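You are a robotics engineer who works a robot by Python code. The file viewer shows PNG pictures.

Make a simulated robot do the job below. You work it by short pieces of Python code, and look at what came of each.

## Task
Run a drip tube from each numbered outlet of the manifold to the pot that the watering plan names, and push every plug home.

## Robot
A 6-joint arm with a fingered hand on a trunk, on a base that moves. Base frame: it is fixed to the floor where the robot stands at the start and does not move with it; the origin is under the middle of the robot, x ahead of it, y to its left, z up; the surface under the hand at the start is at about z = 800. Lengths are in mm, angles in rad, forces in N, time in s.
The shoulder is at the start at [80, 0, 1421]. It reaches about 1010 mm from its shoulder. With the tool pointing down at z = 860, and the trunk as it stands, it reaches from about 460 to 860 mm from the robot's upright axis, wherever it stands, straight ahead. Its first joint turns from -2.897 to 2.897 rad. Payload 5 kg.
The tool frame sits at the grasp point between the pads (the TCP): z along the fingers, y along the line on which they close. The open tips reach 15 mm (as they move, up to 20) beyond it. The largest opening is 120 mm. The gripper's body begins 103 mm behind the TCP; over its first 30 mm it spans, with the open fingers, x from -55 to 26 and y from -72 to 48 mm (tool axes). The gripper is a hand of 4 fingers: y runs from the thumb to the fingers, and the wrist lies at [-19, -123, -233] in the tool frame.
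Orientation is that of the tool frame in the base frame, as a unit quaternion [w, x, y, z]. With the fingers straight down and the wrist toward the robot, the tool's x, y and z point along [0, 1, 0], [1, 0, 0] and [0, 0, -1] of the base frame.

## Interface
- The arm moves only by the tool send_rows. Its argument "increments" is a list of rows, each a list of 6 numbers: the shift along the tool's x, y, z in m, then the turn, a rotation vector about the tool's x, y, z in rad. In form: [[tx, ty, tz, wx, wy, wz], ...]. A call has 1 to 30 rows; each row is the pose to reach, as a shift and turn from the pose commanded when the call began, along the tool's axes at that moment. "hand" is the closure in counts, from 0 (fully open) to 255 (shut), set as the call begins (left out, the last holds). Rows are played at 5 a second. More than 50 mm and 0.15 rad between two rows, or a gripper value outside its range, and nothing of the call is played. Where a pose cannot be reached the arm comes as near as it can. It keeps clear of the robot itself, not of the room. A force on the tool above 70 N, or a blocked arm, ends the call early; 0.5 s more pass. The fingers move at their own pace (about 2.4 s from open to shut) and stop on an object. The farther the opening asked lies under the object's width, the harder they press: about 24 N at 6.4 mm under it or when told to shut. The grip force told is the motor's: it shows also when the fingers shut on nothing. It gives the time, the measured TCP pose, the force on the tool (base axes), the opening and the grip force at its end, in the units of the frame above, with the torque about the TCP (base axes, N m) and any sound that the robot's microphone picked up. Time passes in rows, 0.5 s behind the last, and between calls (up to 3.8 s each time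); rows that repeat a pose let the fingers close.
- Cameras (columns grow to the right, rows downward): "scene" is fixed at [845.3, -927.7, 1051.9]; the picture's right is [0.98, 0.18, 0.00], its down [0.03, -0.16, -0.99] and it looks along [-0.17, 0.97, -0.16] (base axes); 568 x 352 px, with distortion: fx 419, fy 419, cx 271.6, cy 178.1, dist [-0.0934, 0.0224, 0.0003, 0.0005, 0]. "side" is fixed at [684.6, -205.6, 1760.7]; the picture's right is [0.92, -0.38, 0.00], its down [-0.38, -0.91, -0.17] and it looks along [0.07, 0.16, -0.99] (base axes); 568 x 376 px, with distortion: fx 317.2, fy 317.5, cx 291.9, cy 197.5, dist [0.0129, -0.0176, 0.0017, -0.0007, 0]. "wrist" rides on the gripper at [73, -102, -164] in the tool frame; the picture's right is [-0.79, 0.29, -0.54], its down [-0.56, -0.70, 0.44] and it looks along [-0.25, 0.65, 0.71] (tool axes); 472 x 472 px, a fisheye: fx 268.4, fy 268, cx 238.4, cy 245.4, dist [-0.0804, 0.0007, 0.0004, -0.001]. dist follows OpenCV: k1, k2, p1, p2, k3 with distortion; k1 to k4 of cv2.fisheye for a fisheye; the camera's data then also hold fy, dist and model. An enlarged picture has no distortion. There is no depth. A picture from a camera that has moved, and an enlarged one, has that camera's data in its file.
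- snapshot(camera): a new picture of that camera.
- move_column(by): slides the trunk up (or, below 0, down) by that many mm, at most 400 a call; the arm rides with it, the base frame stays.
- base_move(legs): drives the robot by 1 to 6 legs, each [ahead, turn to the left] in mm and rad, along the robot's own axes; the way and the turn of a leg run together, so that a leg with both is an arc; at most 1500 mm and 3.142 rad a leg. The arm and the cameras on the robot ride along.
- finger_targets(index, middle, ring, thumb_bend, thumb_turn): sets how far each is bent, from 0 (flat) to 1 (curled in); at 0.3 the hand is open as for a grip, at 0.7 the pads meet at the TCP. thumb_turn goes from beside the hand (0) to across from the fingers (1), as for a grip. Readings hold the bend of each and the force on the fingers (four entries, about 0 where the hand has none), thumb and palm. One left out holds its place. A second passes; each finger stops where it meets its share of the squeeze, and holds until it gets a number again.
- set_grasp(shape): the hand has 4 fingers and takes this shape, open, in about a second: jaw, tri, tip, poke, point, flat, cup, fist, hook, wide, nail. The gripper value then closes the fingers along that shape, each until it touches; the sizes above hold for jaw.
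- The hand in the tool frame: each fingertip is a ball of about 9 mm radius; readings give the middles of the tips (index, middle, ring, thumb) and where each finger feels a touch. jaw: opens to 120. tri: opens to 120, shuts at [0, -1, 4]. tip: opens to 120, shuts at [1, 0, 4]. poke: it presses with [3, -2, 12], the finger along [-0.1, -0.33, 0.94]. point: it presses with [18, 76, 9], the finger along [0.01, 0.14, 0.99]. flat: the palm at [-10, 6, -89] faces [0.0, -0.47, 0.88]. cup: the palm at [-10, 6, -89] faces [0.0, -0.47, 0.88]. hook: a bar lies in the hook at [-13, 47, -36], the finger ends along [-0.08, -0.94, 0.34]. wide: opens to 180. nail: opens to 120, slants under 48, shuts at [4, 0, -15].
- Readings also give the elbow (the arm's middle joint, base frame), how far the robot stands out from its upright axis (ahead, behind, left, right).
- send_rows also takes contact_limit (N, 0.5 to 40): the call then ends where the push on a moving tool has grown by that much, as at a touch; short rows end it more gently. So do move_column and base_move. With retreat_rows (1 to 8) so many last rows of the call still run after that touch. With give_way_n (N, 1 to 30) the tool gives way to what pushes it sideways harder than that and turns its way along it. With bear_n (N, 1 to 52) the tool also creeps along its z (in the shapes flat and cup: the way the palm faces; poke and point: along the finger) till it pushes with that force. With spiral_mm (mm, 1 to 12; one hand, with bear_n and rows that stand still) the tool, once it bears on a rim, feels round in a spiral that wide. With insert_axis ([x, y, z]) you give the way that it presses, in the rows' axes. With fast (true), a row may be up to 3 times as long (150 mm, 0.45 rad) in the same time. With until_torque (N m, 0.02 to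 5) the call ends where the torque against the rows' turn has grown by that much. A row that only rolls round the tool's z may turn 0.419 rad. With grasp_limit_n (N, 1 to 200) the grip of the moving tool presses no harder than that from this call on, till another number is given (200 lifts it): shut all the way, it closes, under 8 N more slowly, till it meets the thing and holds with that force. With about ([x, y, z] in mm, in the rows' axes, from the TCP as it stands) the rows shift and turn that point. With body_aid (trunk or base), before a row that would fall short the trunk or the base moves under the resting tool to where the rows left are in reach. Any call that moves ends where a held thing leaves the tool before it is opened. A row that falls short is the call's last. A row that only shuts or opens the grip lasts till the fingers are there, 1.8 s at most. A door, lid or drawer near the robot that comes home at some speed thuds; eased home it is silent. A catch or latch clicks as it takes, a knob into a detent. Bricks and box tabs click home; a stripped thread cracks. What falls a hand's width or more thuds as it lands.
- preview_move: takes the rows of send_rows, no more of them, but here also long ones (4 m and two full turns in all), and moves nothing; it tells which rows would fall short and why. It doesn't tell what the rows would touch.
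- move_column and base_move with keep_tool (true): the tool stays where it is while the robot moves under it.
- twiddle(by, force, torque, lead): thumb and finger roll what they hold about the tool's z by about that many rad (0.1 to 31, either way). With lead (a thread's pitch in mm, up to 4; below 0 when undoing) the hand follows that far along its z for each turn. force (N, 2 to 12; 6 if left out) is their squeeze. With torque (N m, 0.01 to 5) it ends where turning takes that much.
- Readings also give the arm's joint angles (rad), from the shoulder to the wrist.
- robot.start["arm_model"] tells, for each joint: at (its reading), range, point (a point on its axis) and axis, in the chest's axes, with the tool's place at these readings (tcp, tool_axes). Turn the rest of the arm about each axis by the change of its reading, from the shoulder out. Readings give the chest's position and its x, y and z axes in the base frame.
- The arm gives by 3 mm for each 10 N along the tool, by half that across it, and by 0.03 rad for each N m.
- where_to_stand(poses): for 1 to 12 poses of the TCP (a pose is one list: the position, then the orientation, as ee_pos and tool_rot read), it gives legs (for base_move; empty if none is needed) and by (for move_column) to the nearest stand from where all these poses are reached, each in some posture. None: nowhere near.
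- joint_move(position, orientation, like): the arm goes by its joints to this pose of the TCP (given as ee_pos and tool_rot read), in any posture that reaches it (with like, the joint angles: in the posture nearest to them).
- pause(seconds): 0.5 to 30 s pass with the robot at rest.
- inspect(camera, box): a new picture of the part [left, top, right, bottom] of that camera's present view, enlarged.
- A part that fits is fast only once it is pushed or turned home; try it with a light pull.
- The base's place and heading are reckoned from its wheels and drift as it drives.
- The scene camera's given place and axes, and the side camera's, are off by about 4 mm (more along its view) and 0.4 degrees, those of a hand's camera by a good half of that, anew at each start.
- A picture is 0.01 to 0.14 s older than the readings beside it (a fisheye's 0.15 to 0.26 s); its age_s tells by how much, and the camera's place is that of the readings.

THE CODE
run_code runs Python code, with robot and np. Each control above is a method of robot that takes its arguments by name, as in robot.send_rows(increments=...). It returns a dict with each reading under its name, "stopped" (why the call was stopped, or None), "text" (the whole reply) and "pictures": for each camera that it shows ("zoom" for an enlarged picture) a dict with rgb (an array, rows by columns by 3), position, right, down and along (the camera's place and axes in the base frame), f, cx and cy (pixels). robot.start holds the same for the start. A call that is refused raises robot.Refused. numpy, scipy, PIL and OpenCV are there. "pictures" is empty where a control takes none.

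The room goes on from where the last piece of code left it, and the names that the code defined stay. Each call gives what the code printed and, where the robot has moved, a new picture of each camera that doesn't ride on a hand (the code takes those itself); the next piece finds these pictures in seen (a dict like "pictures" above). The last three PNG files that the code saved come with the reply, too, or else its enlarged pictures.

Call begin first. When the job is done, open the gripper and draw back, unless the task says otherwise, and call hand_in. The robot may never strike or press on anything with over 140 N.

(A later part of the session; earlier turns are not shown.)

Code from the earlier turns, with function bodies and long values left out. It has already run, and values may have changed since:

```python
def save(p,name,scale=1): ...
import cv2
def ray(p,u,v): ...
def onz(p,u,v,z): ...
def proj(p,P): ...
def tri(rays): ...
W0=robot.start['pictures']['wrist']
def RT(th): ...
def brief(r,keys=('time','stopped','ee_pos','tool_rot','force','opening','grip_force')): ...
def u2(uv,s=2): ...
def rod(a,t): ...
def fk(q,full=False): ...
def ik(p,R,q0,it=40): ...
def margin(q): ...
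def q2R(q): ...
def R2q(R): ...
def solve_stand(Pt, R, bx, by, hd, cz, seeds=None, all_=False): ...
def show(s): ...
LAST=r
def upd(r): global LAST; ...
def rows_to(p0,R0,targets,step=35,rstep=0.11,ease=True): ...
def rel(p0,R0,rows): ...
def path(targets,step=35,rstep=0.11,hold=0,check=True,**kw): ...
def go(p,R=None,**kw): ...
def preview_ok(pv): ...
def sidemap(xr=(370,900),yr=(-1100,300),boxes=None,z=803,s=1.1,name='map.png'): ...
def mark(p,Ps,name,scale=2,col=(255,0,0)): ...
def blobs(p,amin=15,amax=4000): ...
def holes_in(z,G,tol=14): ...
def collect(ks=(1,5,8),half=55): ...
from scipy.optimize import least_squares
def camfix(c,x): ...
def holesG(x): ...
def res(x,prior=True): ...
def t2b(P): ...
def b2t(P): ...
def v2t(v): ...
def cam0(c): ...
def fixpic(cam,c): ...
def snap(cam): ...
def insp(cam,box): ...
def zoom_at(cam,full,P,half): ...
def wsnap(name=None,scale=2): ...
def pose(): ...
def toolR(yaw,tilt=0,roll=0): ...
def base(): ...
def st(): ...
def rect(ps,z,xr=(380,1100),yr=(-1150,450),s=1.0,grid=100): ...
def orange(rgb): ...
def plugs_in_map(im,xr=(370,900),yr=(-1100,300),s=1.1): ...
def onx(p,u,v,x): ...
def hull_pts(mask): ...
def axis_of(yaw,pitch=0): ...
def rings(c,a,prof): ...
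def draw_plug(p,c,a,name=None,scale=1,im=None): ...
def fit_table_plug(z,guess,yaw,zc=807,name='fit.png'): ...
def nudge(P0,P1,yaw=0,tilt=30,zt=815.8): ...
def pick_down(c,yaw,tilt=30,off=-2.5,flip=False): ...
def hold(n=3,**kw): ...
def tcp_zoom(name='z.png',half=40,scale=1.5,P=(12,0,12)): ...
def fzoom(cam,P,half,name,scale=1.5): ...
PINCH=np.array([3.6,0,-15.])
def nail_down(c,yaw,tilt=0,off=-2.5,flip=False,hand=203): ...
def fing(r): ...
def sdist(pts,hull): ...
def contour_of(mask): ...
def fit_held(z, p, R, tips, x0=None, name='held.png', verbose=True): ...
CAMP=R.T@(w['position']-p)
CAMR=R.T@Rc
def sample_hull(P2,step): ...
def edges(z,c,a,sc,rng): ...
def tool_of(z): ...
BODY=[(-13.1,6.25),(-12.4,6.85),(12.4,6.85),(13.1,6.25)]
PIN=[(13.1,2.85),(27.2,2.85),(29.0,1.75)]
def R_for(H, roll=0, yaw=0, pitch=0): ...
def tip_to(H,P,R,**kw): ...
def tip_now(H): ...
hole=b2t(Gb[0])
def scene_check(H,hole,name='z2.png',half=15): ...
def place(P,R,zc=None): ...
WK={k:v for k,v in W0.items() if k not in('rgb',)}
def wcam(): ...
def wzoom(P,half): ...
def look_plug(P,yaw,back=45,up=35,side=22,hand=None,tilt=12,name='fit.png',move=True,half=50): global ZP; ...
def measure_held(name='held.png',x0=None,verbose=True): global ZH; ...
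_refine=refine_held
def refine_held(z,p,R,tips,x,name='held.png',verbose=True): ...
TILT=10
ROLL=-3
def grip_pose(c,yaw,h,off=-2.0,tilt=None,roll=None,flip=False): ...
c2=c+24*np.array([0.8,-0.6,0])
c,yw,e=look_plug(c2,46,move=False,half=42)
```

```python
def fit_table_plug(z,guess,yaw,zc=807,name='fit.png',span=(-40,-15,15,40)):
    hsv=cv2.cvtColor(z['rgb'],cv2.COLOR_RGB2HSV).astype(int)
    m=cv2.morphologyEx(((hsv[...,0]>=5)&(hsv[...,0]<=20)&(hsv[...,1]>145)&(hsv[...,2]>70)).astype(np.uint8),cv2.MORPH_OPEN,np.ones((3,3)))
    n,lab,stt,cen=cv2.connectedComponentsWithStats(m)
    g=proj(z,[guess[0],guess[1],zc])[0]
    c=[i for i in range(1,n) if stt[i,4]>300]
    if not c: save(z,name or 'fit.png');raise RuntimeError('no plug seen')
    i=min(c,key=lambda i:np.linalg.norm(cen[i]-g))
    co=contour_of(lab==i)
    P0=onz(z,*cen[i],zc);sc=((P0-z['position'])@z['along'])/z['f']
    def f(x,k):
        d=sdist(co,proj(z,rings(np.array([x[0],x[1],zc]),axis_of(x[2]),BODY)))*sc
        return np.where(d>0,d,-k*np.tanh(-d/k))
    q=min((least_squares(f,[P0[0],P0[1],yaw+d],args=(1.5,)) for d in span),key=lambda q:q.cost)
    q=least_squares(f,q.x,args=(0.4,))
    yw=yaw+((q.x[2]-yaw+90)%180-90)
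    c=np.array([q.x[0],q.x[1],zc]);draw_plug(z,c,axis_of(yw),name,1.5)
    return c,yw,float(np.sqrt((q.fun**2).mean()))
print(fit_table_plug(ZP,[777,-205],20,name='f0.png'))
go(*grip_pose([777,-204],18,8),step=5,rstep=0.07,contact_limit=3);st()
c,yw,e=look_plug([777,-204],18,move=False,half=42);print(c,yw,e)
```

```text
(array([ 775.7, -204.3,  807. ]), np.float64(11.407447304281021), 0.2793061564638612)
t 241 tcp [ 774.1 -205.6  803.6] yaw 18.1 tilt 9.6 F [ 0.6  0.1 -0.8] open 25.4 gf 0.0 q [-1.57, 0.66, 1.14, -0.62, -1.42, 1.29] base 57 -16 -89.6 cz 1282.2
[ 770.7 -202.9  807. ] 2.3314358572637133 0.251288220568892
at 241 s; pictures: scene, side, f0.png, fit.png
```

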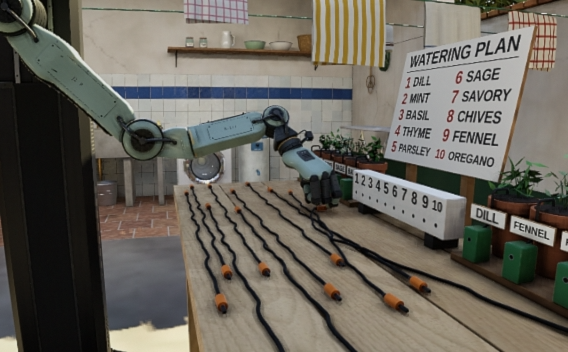

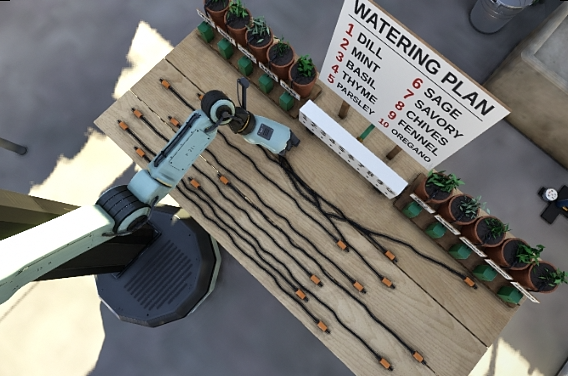

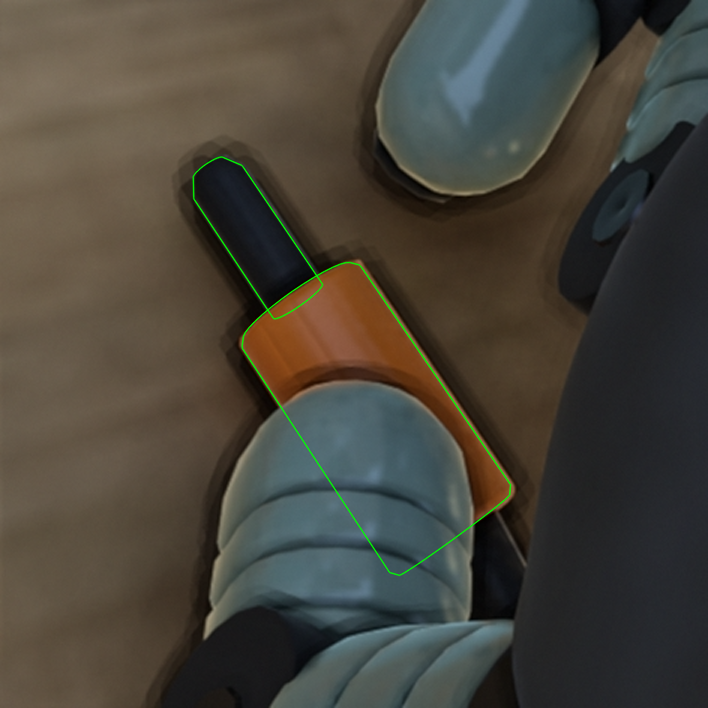

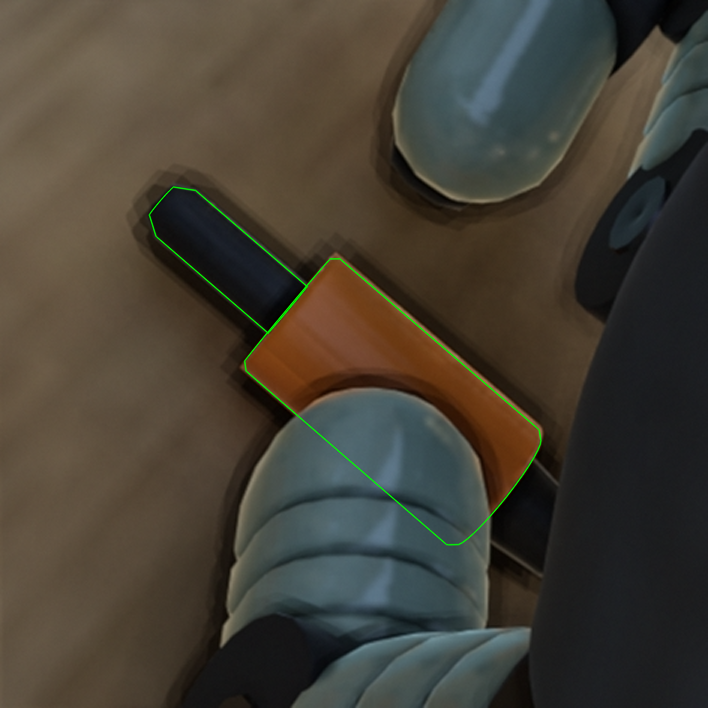

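```python
def down_close(c,yaw,force=5,bear=3,off=-2.0,**kw):
    go(*grip_pose(c,yaw,7,off,**kw),step=5,rstep=0.06)
    r=go(*grip_pose(c,yaw,-4,off,**kw),step=1.5,contact_limit=2.5);st();fing(r)
    r=hold(2,bear_n=bear)
    r=hold(7,hand=255,grasp_limit_n=force,bear_n=bear);st();fing(r)
    return r
r=down_close(c+[0,1.5,0],8)
p,R=pose();r=go(p+[0,0,24],R,step=8);st();fing(r)
H=measure_held('h0.png')
for i in range(3):
    upd(robot.pause(seconds=2));H=measure_held('h1.png',x0=H['x']);fing(LAST)
```

```text
STOPPED: stopped in row 8: the force on the tool changed by as much as was asked; the commanded pose now lies on the row's line, as far along as the tool got
t 244 tcp [ 769.4 -201.7  794.5] yaw 8.1 tilt 10.1 F [ 0.5 -0.9  2.2] open 24.7 gf 0.0 q [-1.59, 0.71, 1.02, -0.67, -1.48, 1.49] base 57 -16 -89.6 cz 1282.2
  ff [0.1, 0.0, 0.1, 0.0, 1.7, 0.0] tips [4.0, 22.3, -14.8] [3.5, -21.6, -17.5] touch [None, None, None, [-2.2, -24.6, -7.2]]
t 247 tcp [ 769.5 -201.   793.4] yaw 8.1 tilt 10.1 F [0.7 0.5 2.2] open 8.8 gf 4.8 q [-1.6, 0.71, 1.02, -0.68, -1.48, 1.49] base 57 -16 -89.6 cz 1282.2
  ff [3.9, 0.0, 0.0, 0.0, 4.9, 0.1] tips [5.1, 10.7, -15.5] [3.5, -16.3, -17.0] touch [[4.3, 3.8, -14.5], None, None, [1.3, -11.9, -12.6]]
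t 248 tcp [ 769.7 -201.8  815.3] yaw 7.8 tilt 9.6 F [0.5 0.5 0.3] open 7.8 gf 4.9 q [-1.59, 0.72, 1.07, -0.67, -1.53, 1.45] base 57 -16 -89.6 cz 1282.2
  ff [4.0, 0.0, 0.0, 0.0, 4.1, 0.0] tips [5.1, 10.7, -15.5] [3.5, -16.3, -17.0] touch [[4.4, 4.0, -12.9], None, None, [3.7, -8.6, -14.1]]
  t 248.1 held c [  2.8  -2.7 -11.8] yaw -2.8 pitch -10.7 tip [31.3 -4.1 -6.5] n 60 70 err 0.09 tips [5.1, 10.7, -15.5] [3.5, -16.3, -17.0]
  t 250.1 held c [  3.   -2.7 -11.8] yaw -2.8 pitch -10.5 tip [31.5 -4.1 -6.5] n 58 70 err 0.09 tips [5.1, 10.7, -15.5] [3.5, -16.3, -17.0]
  ff [4.1, 0.0, 0.0, 0.1, 4.3, 0.1] tips [5.1, 10.7, -15.5] [3.5, -16.3, -17.0] touch [[4.5, 4.1, -13.9], None, None, [3.8, -8.7, -13.4]]
  t 252.1 held c [  3.   -2.7 -11.8] yaw -2.8 pitch -10.4 tip [31.5 -4.1 -6.5] n 59 70 err 0.08 tips [5.1, 10.7, -15.5] [3.5, -16.3, -17.0]
  ff [4.2, 0.1, 0.1, 0.1, 4.2, 0.0] tips [5.1, 10.7, -15.5] [3.5, -16.3, -17.0] touch [[4.7, 3.2, -13.1], None, None, [2.4, -9.0, -13.6]]
  t 254.1 held c [  3.   -2.7 -11.8] yaw -2.8 pitch -10.4 tip [31.5 -4.1 -6.6] n 59 70 err 0.08 tips [5.1, 10.7, -15.5] [3.5, -16.3, -17.0]
  ff [4.1, 0.0, 0.0, 0.0, 4.1, 0.1] tips [5.1, 10.7, -15.5] [3.5, -16.3, -17.0] touch [[5.2, 3.5, -13.1], None, None, [3.8, -9.4, -14.1]]
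at 254 s; pictures: scene, side, h0.png, h1.png
```

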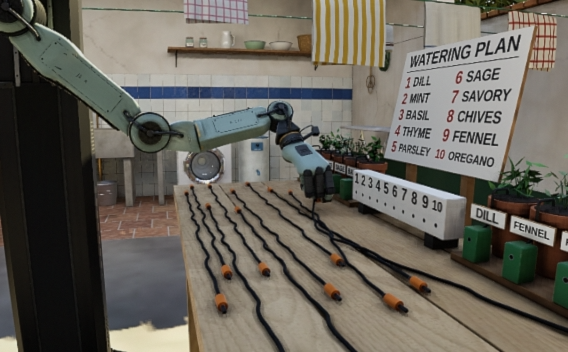

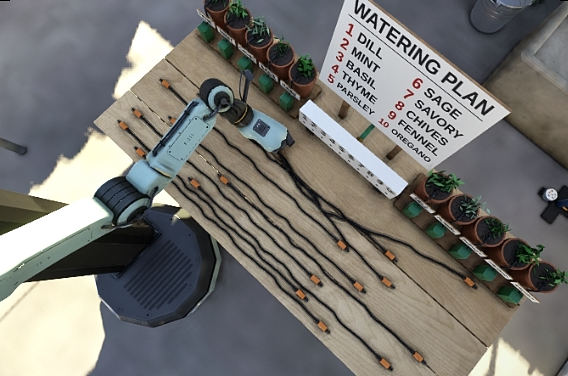

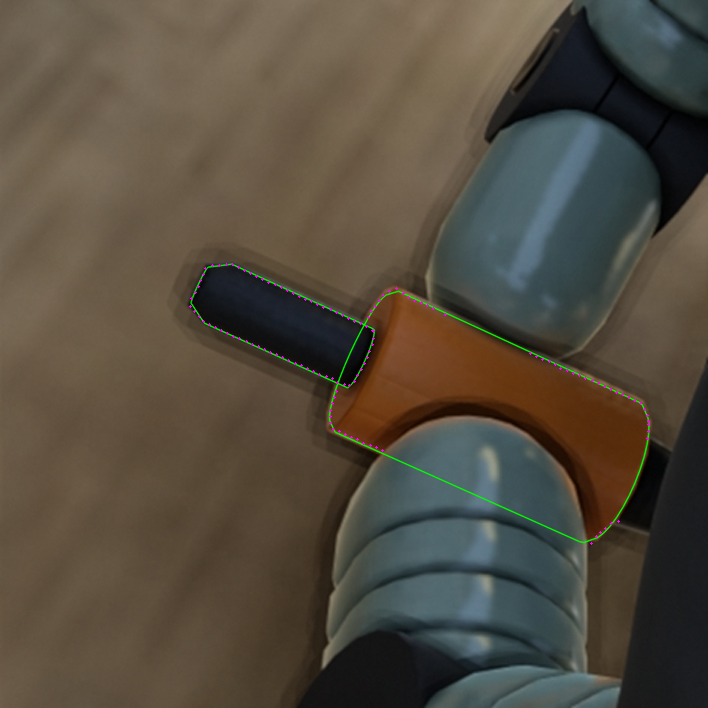

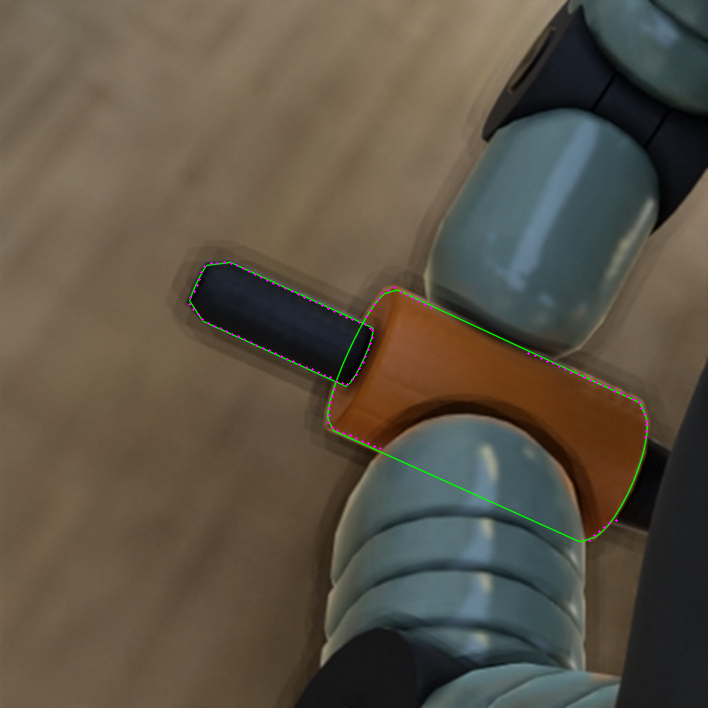

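```python
R=R_for(H,0);tip_to(H,hole-[18,0,0],R,step=12,rstep=0.06);st()
H=measure_held('h0.png',x0=H['x']);R=R_for(H,0)
tip_to(H,hole-[4,0,0],R,step=5,contact_limit=3);st();print('tip',tip_now(H)-hole)
zs=scene_check(H,hole)
r=tip_to(H,hole+[10,0,0],R,step=1.0,contact_limit=3);st();fing(r);print('tip',tip_now(H)-hole);print(r['text'])
z=tcp_zoom('z1.png',P=(20,0,-10))
```

```text
t 256 tcp [ 805.8 -235.5  837.4] yaw -2.6 tilt 10.6 F [ 0.5 -0.1 -0.7] open 7.8 gf 4.7 q [-1.55, 0.94, 0.72, -0.65, -1.51, 1.65] base 57 -16 -89.6 cz 1282.2
  t 255.6 held c [  3.2  -2.8 -12. ] yaw -3.1 pitch -9.7 tip [31.7 -4.4 -7.1] n 56 70 err 0.06 tips [5.1, 10.7, -15.5] [3.5, -16.3, -17.0]
t 256 tcp [ 820.3 -236.2  839.9] yaw -3.1 tilt 9.6 F [-0.2 -0.2 -0.2] open 7.8 gf 5.2 q [-1.55, 1.06, 0.47, -0.66, -1.43, 1.72] base 57 -16 -89.6 cz 1282.2
tip [-3.4 -1.3  2. ]
PREVIEW: would fall short: row 11, 12, 13, 14 (row 11: the arm is stretched; short by 3.0 mm and 0.0 rad; the last pose is in reach with the trunk moved by -50.0 mm; with body_aid the robot looks for a place from which the rows are in reach)
fingertips at the last pose, as now bent (base frame): [[861.0, 127.0, 854.0], [833.0, 131.0, 902.0], [811.0, 125.0, 907.0], [849.0, 153.0, 855.0]]
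Traceback (most recent call last):
  File "code37", line 6, in <module>
    r=tip_to(H,hole+[10,0,0],R,step=1.0,contact_limit=3);st();fing(r);print('tip',tip_now(H)-hole);print(r['text'])
  File "code28", line 15, in tip_to
    def tip_to(H,P,R,**kw): return go(np.array(P,float)-R@H['tip'],R,**kw)
                                   ~~^^^^^^^^^^^^^^^^^^^^^^^^^^^^^^^^^^^^^
  File "code10", line 35, in go
    return path([(np.array(p,float),R)],**kw)
  File "code10", line 28, in path
    if not preview_ok(pv): print('PREVIEW:',pv['text']);raise RuntimeError('unreachable')
                                                        ^^^^^^^^^^^^^^^^^^^^^^^^^^^^^^^^^
RuntimeError: unreachable
at 257 s; pictures: scene, side, h0.png, z2.png
```

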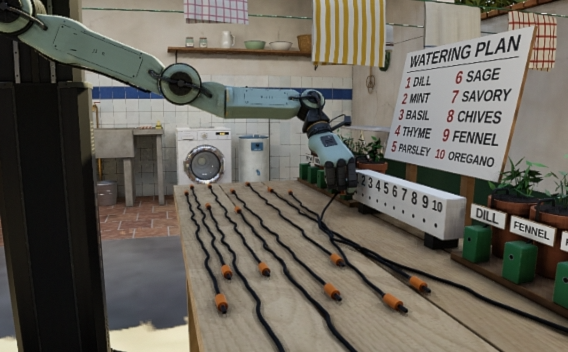

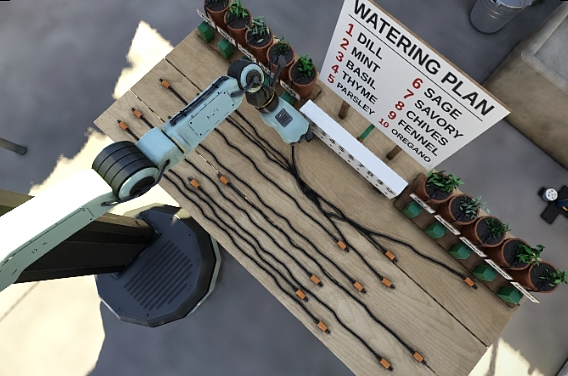

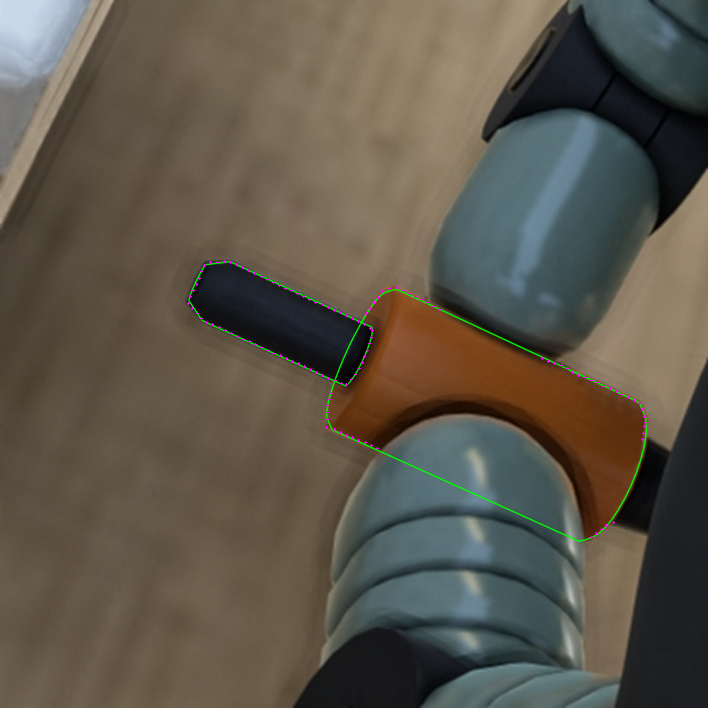

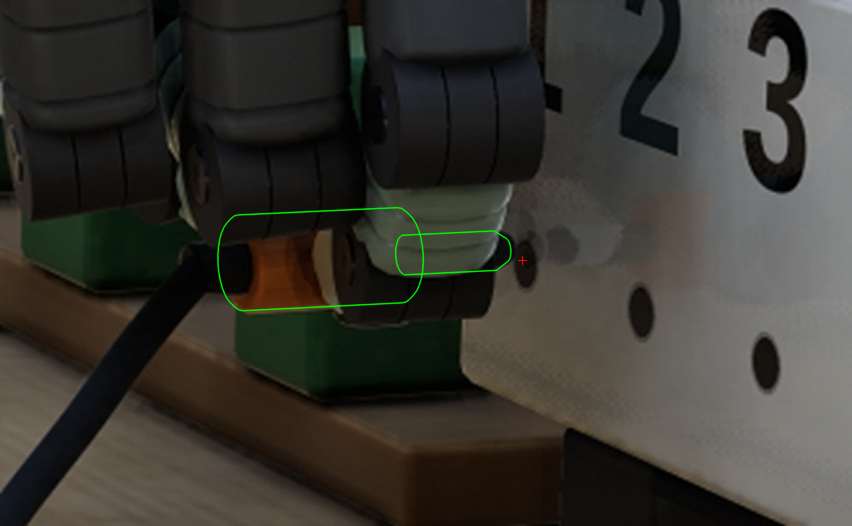

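```python
p,R=pose();go(p-[15,0,0],R,step=8)
upd(robot.move_column(by=-80,keep_tool=True));st()
def servo_tip(H,P,R,tol=0.6,n=3,**kw):
    for i in range(n):
        tip_to(H,P,R,**kw);e=tip_now(H)-P
        if np.linalg.norm(e[1:])<tol or LAST['stopped']: break
    return e
H=measure_held('h0.png',x0=H['x']);R=R_for(H,0)
print(servo_tip(H,hole-[4,0,0],R,step=5,contact_limit=3));st()
zs=scene_check(H,hole)
r=tip_to(H,hole+[10,0,0],R,step=1.0,contact_limit=3);st();fing(r);print('tip',tip_now(H)-hole);print(r['text'])
z=tcp_zoom('z1.png',P=(20,0,-10))
```

```text
t 259 tcp [ 804.5 -235.   839. ] yaw -3.1 tilt 9.7 F [-0.1  0.2 -1.3] open 7.8 gf 5.8 q [-1.55, 0.98, 0.87, -0.66, -1.68, 1.53] base 57 -16 -89.6 cz 1201.8
  t 259.2 held c [  3.2  -2.8 -11.9] yaw -3.1 pitch -9.7 tip [31.8 -4.4 -7. ] n 55 70 err 0.06 tips [5.1, 10.7, -15.5] [3.5, -16.3, -17.0]
[-0.1 -0.7  0.1]
t 261 tcp [ 819.5 -235.6  838. ] yaw -3.1 tilt 9.7 F [-0.  -0.1 -0.2] open 7.8 gf 4.8 q [-1.55, 1.04, 0.74, -0.65, -1.63, 1.57] base 57 -16 -89.6 cz 1201.9
STOPPED: stopped in row 13: the force on the tool changed by as much as was asked; the commanded pose now lies on the row's line, as far along as the tool got
t 264 tcp [ 828.1 -236.5  837.3] yaw -3.1 tilt 9.7 F [-2.1 -0.5 -0.5] open 7.8 gf 5.0 q [-1.55, 1.09, 0.63, -0.65, -1.58, 1.61] base 57 -16 -89.6 cz 1201.9
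  ff [4.2, 0.1, 0.0, 0.0, 4.0, 0.1] tips [5.1, 10.7, -15.5] [3.5, -16.3, -17.0] touch [[4.7, 2.8, -12.4], None, None, [3.2, -8.8, -13.8]]
tip [ 4.4 -1.6 -0.6]
time: 264.2
ee_pos: [852.0, 132.1, 837.3]
tool_rot: [-0.016, 0.978, 0.192, 0.083]
force: [-1.7, -1.4, -0.5]
ft_torque: [0.01, 0.01, 0.0]
opening: 7.8
grip_force: 5.0
shape: nail
bend: [0.75, 1.0, 1.0, 0.48, 1.0]
finger forces: [4.2, 0.1, 0.0, 0.0, 4.0, 0.1]
fingertips: [[5.1, 10.7, -15.5], [-11.1, -2.9, -67.2], [-32.7, -5.7, -75.8], [3.5, -16.3, -17.0]]
touch: [[4.7, 2.8, -12.4], -, -, [3.2, -8.8, -13.8]]
joint angles: [-1.546, 1.094, 0.0, 0.634, -0.651, -1.583, 1.607]
elbow: [441.8, 81.3, 1049.5]
joints allow a turn about the tool's z of: [0.0, -2.618]
trunk travel left (down, up): [-481.0, 359.0]
robot x, y, heading: [60.2, 2.0, -1.122]
stands out: [296.0, 296.0, 839.0, 338.0]
chest position: [59.4, 0.8, 1201.9]
chest axes: [[0.4336, -0.9011, 0.0], [0.9011, 0.4336, 0.0], [0.0, 0.0, 1.0]]
stopped in row 13: the force on the tool changed by as much as was asked; the commanded pose now lies on the row's line, as far along as the tool got
at 264 s; pictures: scene, side, h0.png, z2.png, z1.png
```

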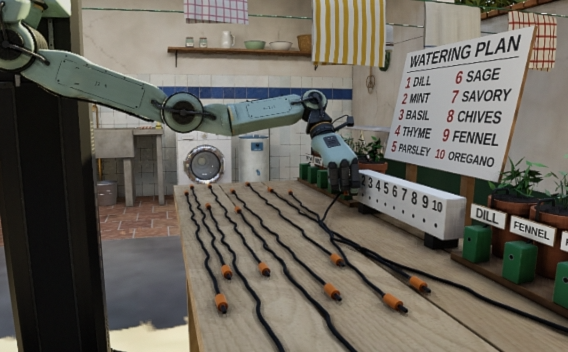

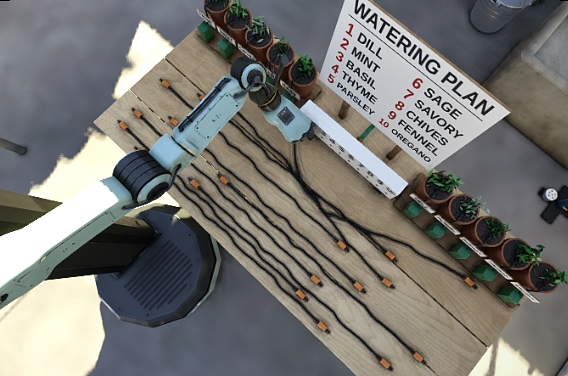

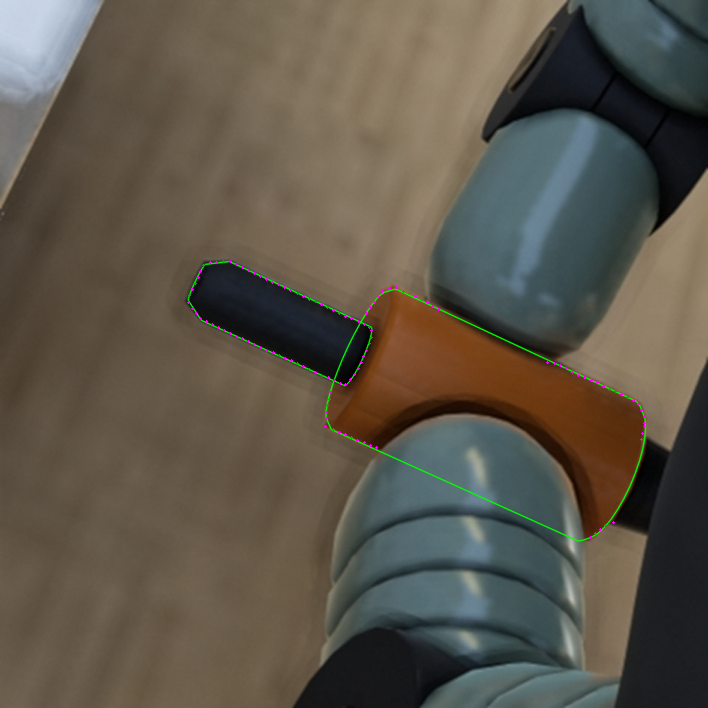

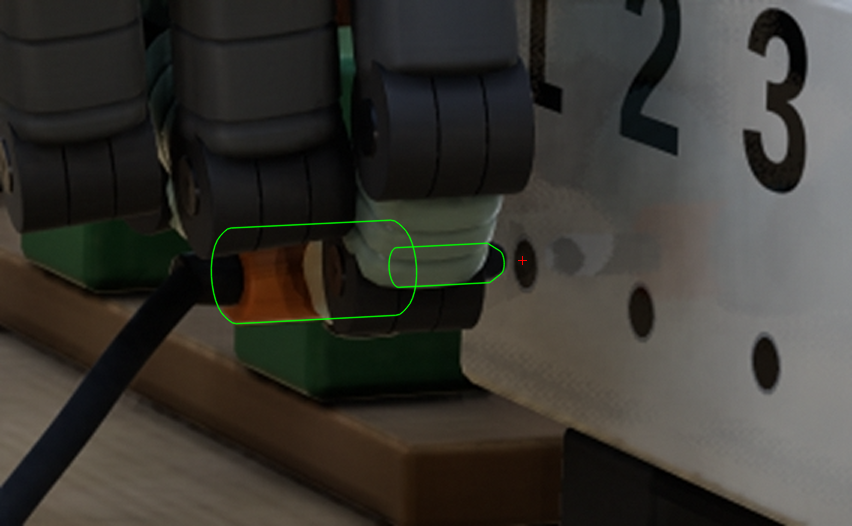

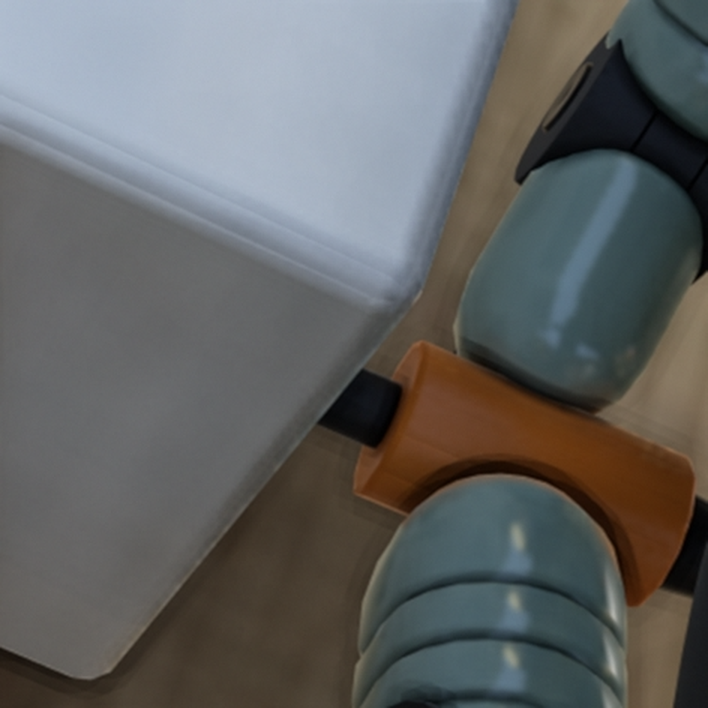

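```python
def measure_body(x0,name='held.png'):
    p,R=pose();z=wzoom(p+R@np.array([16,-2,-11.]),42);p2,R2=tool_of(z)
    global ZH;ZH=z
    H=_refine(z,p2,R2,LAST['fingertips'],x0,name,False);H=_refine(z,p2,R2,LAST['fingertips'],H['x'],name,False)
    print('  held c',H['c'],'yaw %.1f pitch %.1f'%tuple(H['x'][3:]),'n',len(H['eb']),len(H['ep']),'world tip-hole',p2+R2@H['tip']-hole,'axis',np.round(R2@H['a'],2).tolist())
    return H
H1=measure_body(H['x'],'h0.png')
zs=scene_check(H1,hole)
r=upd(robot.pause(seconds=2));print(v2t(r['mean force']) if 'mean force' in r else r['force'])
```

```text
held c [  2.9  -2.9 -12.3] yaw -4.0 pitch -10.3 n 45 24 world tip-hole [ 4.3  0.4 -0.6] axis [1.0, 0.02, -0.01]
[-2.1 -0.3 -0. ]
at 266 s; pictures: scene, side, h0.png, z2.png
```

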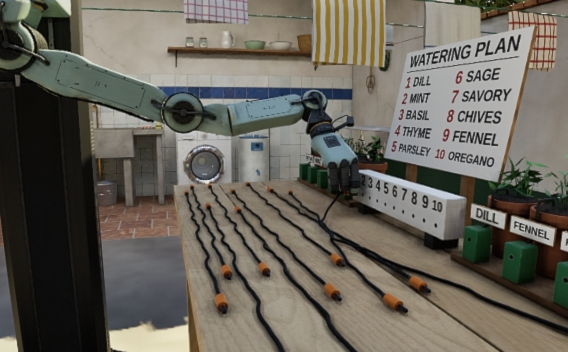

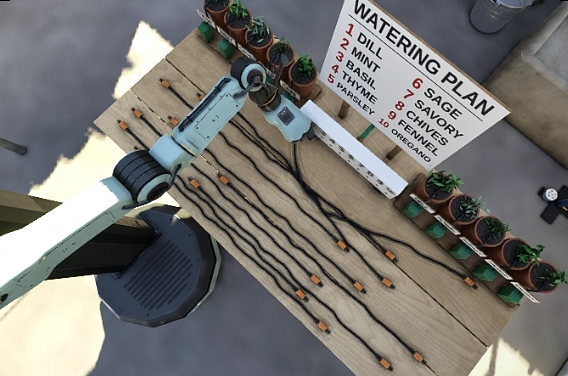

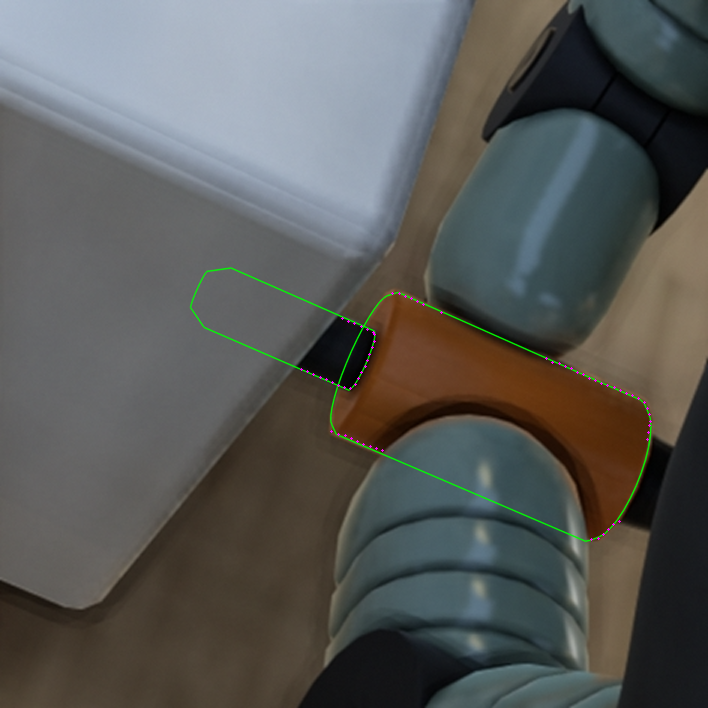

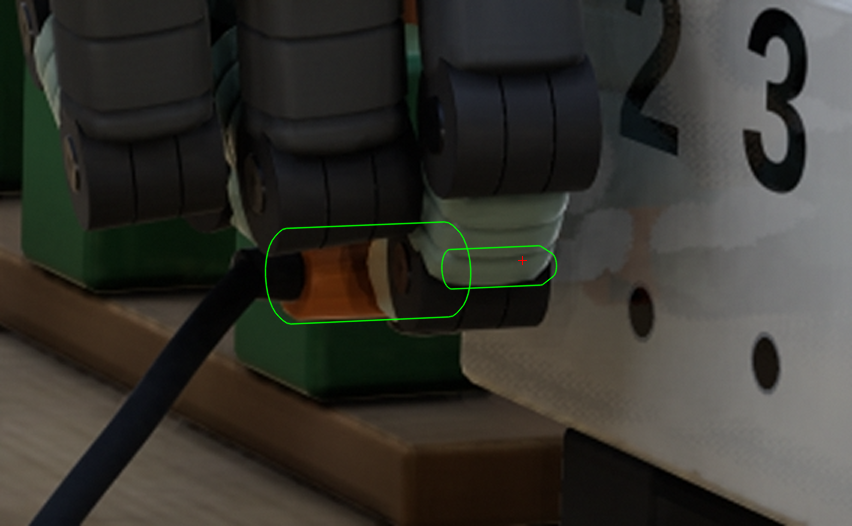

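```python
def push(dx,dy=0,dz=0,n=3,**kw):
    p,R=pose();d=R.T@np.array([dx,dy,dz])/1000
    rows=[[float(x) for x in np.r_[d*(i+1)/n,0,0,0]] for i in range(n)]
    return upd(robot.send_rows(increments=rows+[rows[-1]]*2,**kw))
def sounds(r): return {k:v for k,v in r.items() if 'sound' in k or 'hear' in k or 'micro' in k}
r=hold(3,hand=255,grasp_limit_n=10);st()
for i in range(6):
    r=push(2.5,contact_limit=8);print('tip',tip_now(H)-hole,'F',v2t(r.get('mean force',r['force'])),r['fingertips'][0],r['fingertips'][3],sounds(r),[l for l in r['text'].split('\n') if 'click' in l or 'sound' in l])
    if v2t(r['force'])[0]<-9: break
H1=measure_body(H1['x'],'h0.png');zs=scene_check(H1,hole)
```

```text
t 267 tcp [ 828.2 -236.3  837.4] yaw -3.1 tilt 9.7 F [-1.3 -0.  -1.6] open 6.4 gf 9.6 q [-1.55, 1.09, 0.64, -0.65, -1.58, 1.61] base 57 -16 -89.6 cz 1201.9
tip [ 7.2 -0.6  0.9] F [-2.7 -0.2 -0.1] [4.9, 11.3, -13.8] [3.1, -16.2, -17.3] {} []
tip [ 9.1 -0.9  1. ] F [-3.6  0.6  0. ] [4.9, 11.3, -13.8] [3.1, -16.2, -17.3] {} []
tip [10.7  0.1  0.4] F [-6.4  0.6  0.3] [4.9, 11.3, -13.8] [3.1, -16.2, -17.3] {} []
tip [12.8 -0.4  0.6] F [-8.6  0.3  1. ] [4.9, 11.3, -13.8] [3.1, -16.2, -17.3] {} []
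tip [16.5 -0.5  0.6] F [-8.   0.4  0.5] [4.9, 11.3, -13.8] [3.1, -16.2, -17.3] {} []
tip [18.7  0.1  0.7] F [-9.4  0.9  1. ] [4.9, 11.3, -13.8] [3.1, -16.2, -17.3] {} []
  held c [-14.2  -1.5 -13.6] yaw -4.8 pitch -6.9 n 30 0 world tip-hole [ 1.  -0.4  1.3] axis [1.0, 0.03, 0.05]
at 274 s; pictures: scene, side, h0.png, z2.png
```

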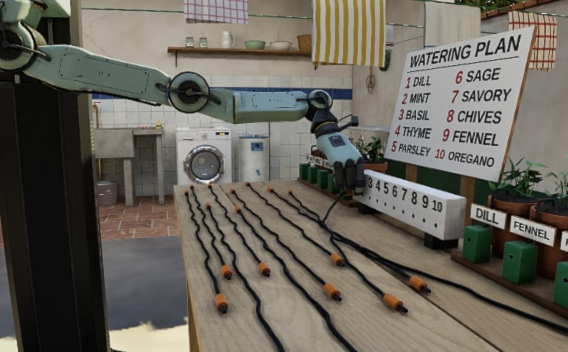

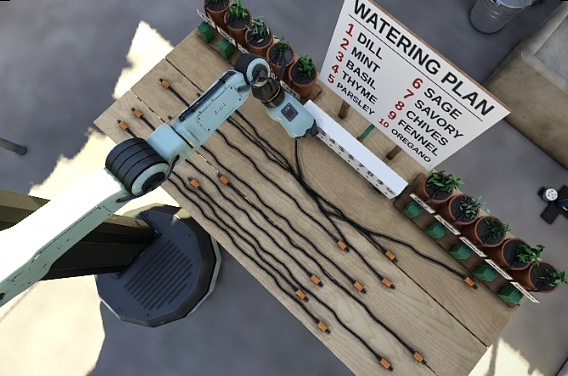

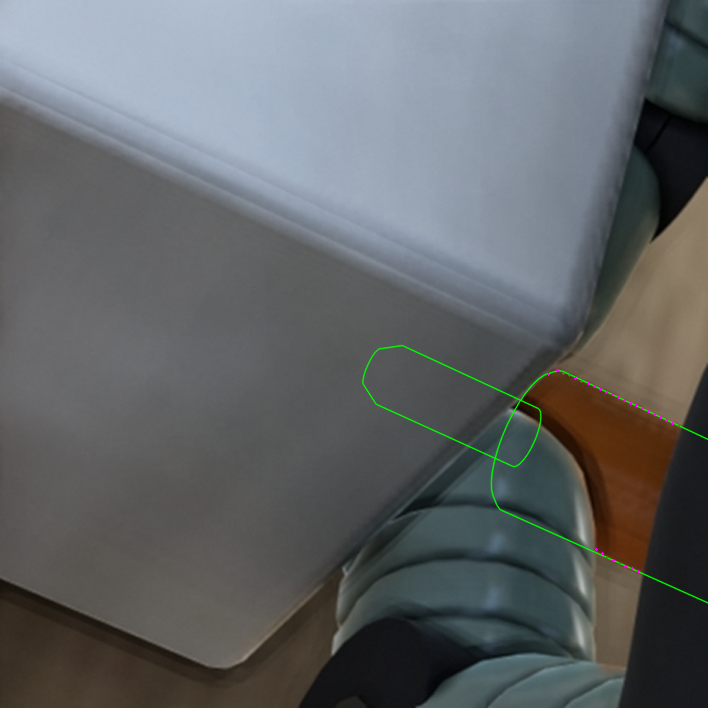

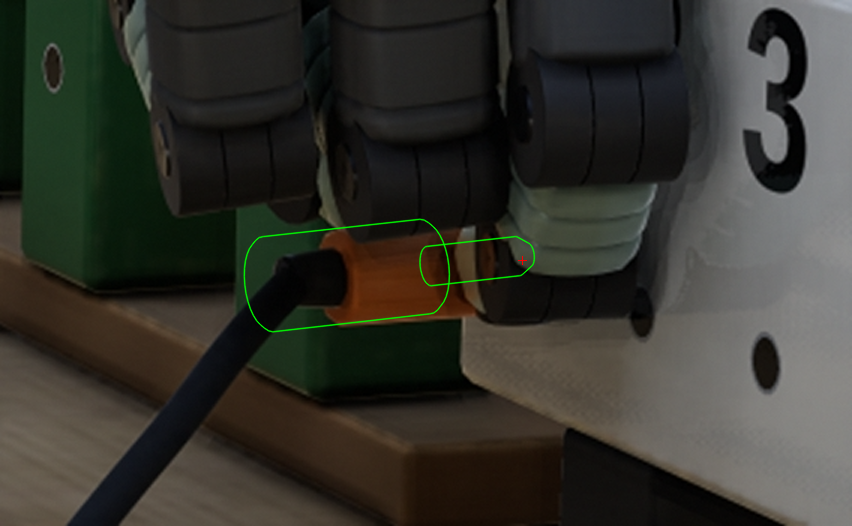

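```python
r=push(-2);r=hold(3,hand=205);st()
p,R=pose();go(p+[-12,0,22],R,step=6);go([770,-225,875],toolR(0,25),step=15);st()
def plug_depth(hole,name='d.png',x0=None,half=36,z=None,verbose=True):
    if z is None: z=wzoom(hole-[15,0,0],half)
    hsv=cv2.cvtColor(z['rgb'],cv2.COLOR_RGB2HSV).astype(int)
    m=cv2.morphologyEx(((hsv[...,0]>=5)&(hsv[...,0]<=20)&(hsv[...,1]>145)&(hsv[...,2]>50)).astype(np.uint8),cv2.MORPH_OPEN,np.ones((3,3)))
    roi=np.zeros(m.shape,np.uint8);cv2.fillConvexPoly(roi,cv2.convexHull(proj(z,rings(hole,np.array([1.,0,0]),[(-46,12),(4,12)])).astype(np.int32)),1)
    co=contour_of(m*roi);sc=((hole-z['position'])@z['along'])/z['f']
    def f(x,k):
        d=sdist(co,proj(z,rings(hole+x[:3],axis_of(x[3],x[4]),BODY)))*sc
        return np.r_[np.where(d>0,d,-k*np.tanh(-d/k)),x[1:3]/1.0,x[3:]/3]
    q=min((least_squares(f,[d,0,0,0,0],args=(1.5,)) for d in (-13,-20)),key=lambda q:q.cost);q=least_squares(f,q.x,args=(0.4,))
    draw_plug(z,hole+q.x[:3],axis_of(*q.x[3:]),name,1.5)
    if verbose: print('gap %.1f'%(-q.x[0]-13.1),q.x[1:])
    return -q.x[0]-13.1
plug_depth(hole)
zs=fzoom('scene',hole-[15,0,0],15,None);plug_depth(hole,'d2.png',z=zs)
```

```text
t 277 tcp [ 842.1 -234.8  837.3] yaw -3.0 tilt 9.7 F [-1.4  0.6  0.1] open 28.4 gf 0.1 q [-1.55, 1.2, 0.4, -0.65, -1.48, 1.68] base 57 -16 -89.6 cz 1202.8
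t 280 tcp [ 769.9 -223.2  875.3] yaw -0.2 tilt 25.5 F [-0.2 -0.1  0.4] open 24.1 gf 0.2 q [-1.56, 0.71, 1.46, -0.65, -1.69, 1.48] base 57 -16 -89.6 cz 1202.8
gap 9.0 [-0.   0.2 -0.5  0.3]
gap 3.3 [-0.2 -1.1  0.2  0.5]
at 280 s; pictures: scene, side, d.png, d2.png
```

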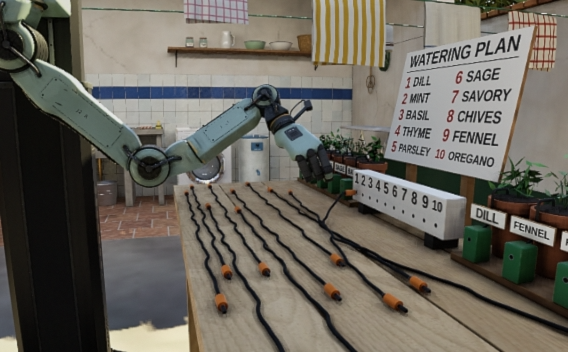

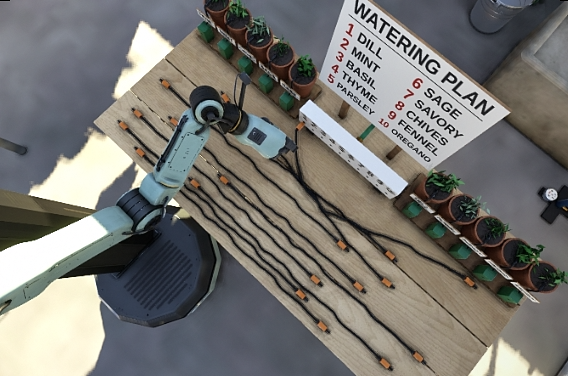

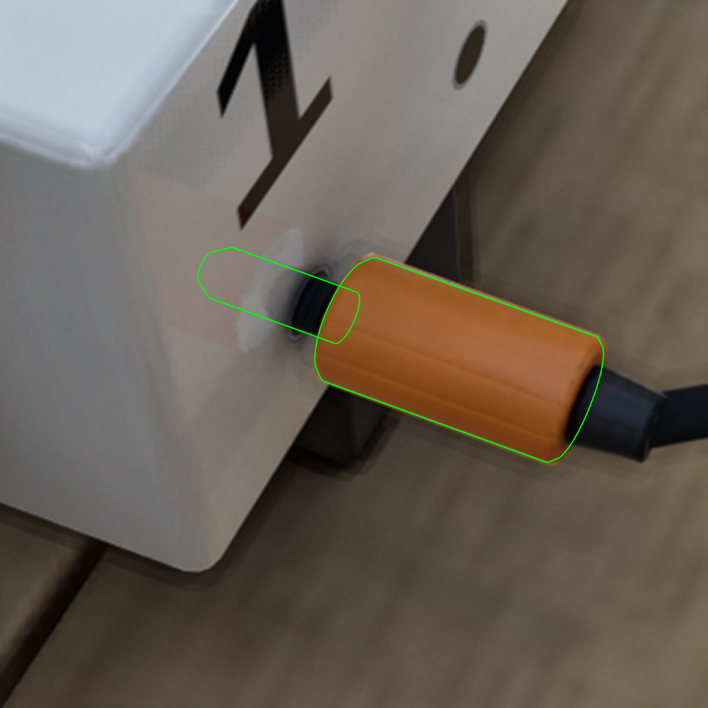

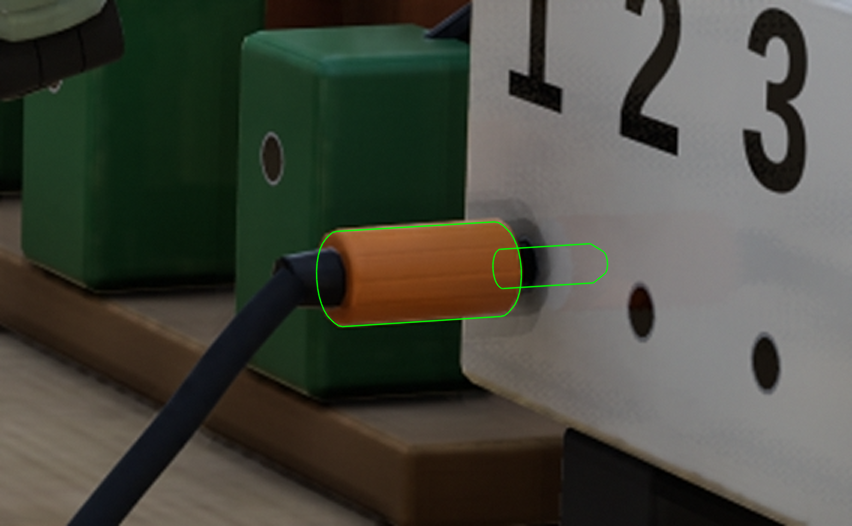

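```python
def settle(t=0.5): return upd(robot.pause(seconds=t))
settle();g=plug_depth(hole)
def regrip(hole,gap,back=4,roll=0,tilt=12,force=24):
    R=toolR(0,tilt,roll);mid=np.array([4.3,-2.5,-15.3]);P=hole+[-gap-13.1-back,0,0]
    t=P-R@mid;up=-R[:,2]
    go(t+up*22,R,step=15,hand=205);go(t,R,step=5,contact_limit=3);go(t,R);st()
    r=hold(6,hand=255,grasp_limit_n=force);st();fing(r)
regrip(hole,3.5)
p0=pose()[0]
for i in range(7):
    r=push(1.5,n=2);print('dx %.1f'%(pose()[0][0]-p0[0]),'F',v2t(r.get('mean force',r['force'])),r['fingertips'][0],r['fingertips'][3],r['grip_force'],[l for l in r['text'].split('\n') if 'click' in l or 'sound' in l])
    if v2t(r['force'])[0]<-19: break
print(r['text'])
zs=fzoom('scene',hole-[15,0,0],15,'d2.png')
```

```text
gap 4.7 [ 0.6 -0.9  0.  -0.5]
t 284 tcp [ 833.8 -235.2  835.6] yaw 0.1 tilt 12.2 F [-1.1 -0.2 -0.2] open 24.1 gf 0.1 q [-1.54, 1.03, 0.75, -0.64, -1.56, 1.56] base 57 -16 -89.6 cz 1201.7
t 286 tcp [ 831.5 -234.7  834. ] yaw -0.2 tilt 12.1 F [-2.7 -0.4  0. ] open 7.3 gf 24.0 q [-1.54, 1.03, 0.75, -0.64, -1.56, 1.56] base 57 -16 -89.6 cz 1201.7
  ff [20.7, 0.0, 0.0, 0.0, 20.0, 0.0] tips [7.9, 12.5, -14.8] [3.0, -14.5, -17.0] touch [[8.3, 6.5, -15.0], None, None, [3.8, -8.2, -16.7]]
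dx 2.4 F [-5.7 -0.3  0. ] [5.3, 10.9, -15.3] [3.0, -14.5, -17.0] 23.6 []
dx 2.7 F [-7.2 -0.3  0.2] [5.3, 10.9, -15.3] [3.0, -14.5, -17.0] 24.5 []
dx 2.0 F [-9.4 -0.4  0.7] [5.3, 10.9, -15.3] [2.0, -15.2, -17.7] 24.0 []
dx 3.7 F [-12.7  -1.   -0.3] [5.3, 10.9, -15.3] [2.0, -15.2, -17.7] 23.8 []
dx 5.5 F [-10.1  -0.9   0.5] [7.8, 10.8, -15.4] [3.9, -14.9, -16.9] 24.2 []
dx 7.4 F [-13.4   0.6   0.3] [5.5, 10.9, -14.7] [3.2, -16.1, -16.4] 24.4 []
dx 7.5 F [-17.2   0.1  -0.2] [5.5, 10.9, -14.7] [3.2, -16.1, -16.4] 23.9 []
time: 292.9
ee_pos: [860.9, 138.8, 833.7]
tool_rot: [-0.022, 0.97, 0.217, 0.104]
force: [-15.7, -7.6, 0.4]
mean force: [-15.59, -7.29, -0.21]
ft_torque: [0.11, -0.25, -0.05]
opening: 7.9
grip_force: 23.9
shape: nail
bend: [0.75, 1.0, 1.0, 0.48, 1.0]
finger forces: [21.2, 0.0, 0.1, 0.0, 21.8, 0.1]
fingertips: [[5.5, 10.9, -14.7], [-11.9, -2.6, -68.7], [-32.5, -5.1, -77.8], [3.2, -16.1, -16.4]]
touch: [[6.0, 5.7, -15.1], -, -, [2.5, -8.2, -17.1]]
joint angles: [-1.545, 1.065, 0.0, 0.672, -0.644, -1.524, 1.587]
elbow: [435.3, 82.3, 1040.8]
joints allow a turn about the tool's z of: [0.0, -2.443]
trunk travel left (down, up): [-481.0, 359.0]
robot x, y, heading: [60.2, 2.0, -1.122]
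stands out: [296.0, 296.0, 834.0, 338.0]
chest position: [58.7, -0.9, 1202.4]
chest axes: [[0.4335, -0.9012, 0.0], [0.9012, 0.4335, 0.0016], [-0.0015, -0.0007, 1.0]]
at 293 s; pictures: scene, side, d.png, d2.png
```

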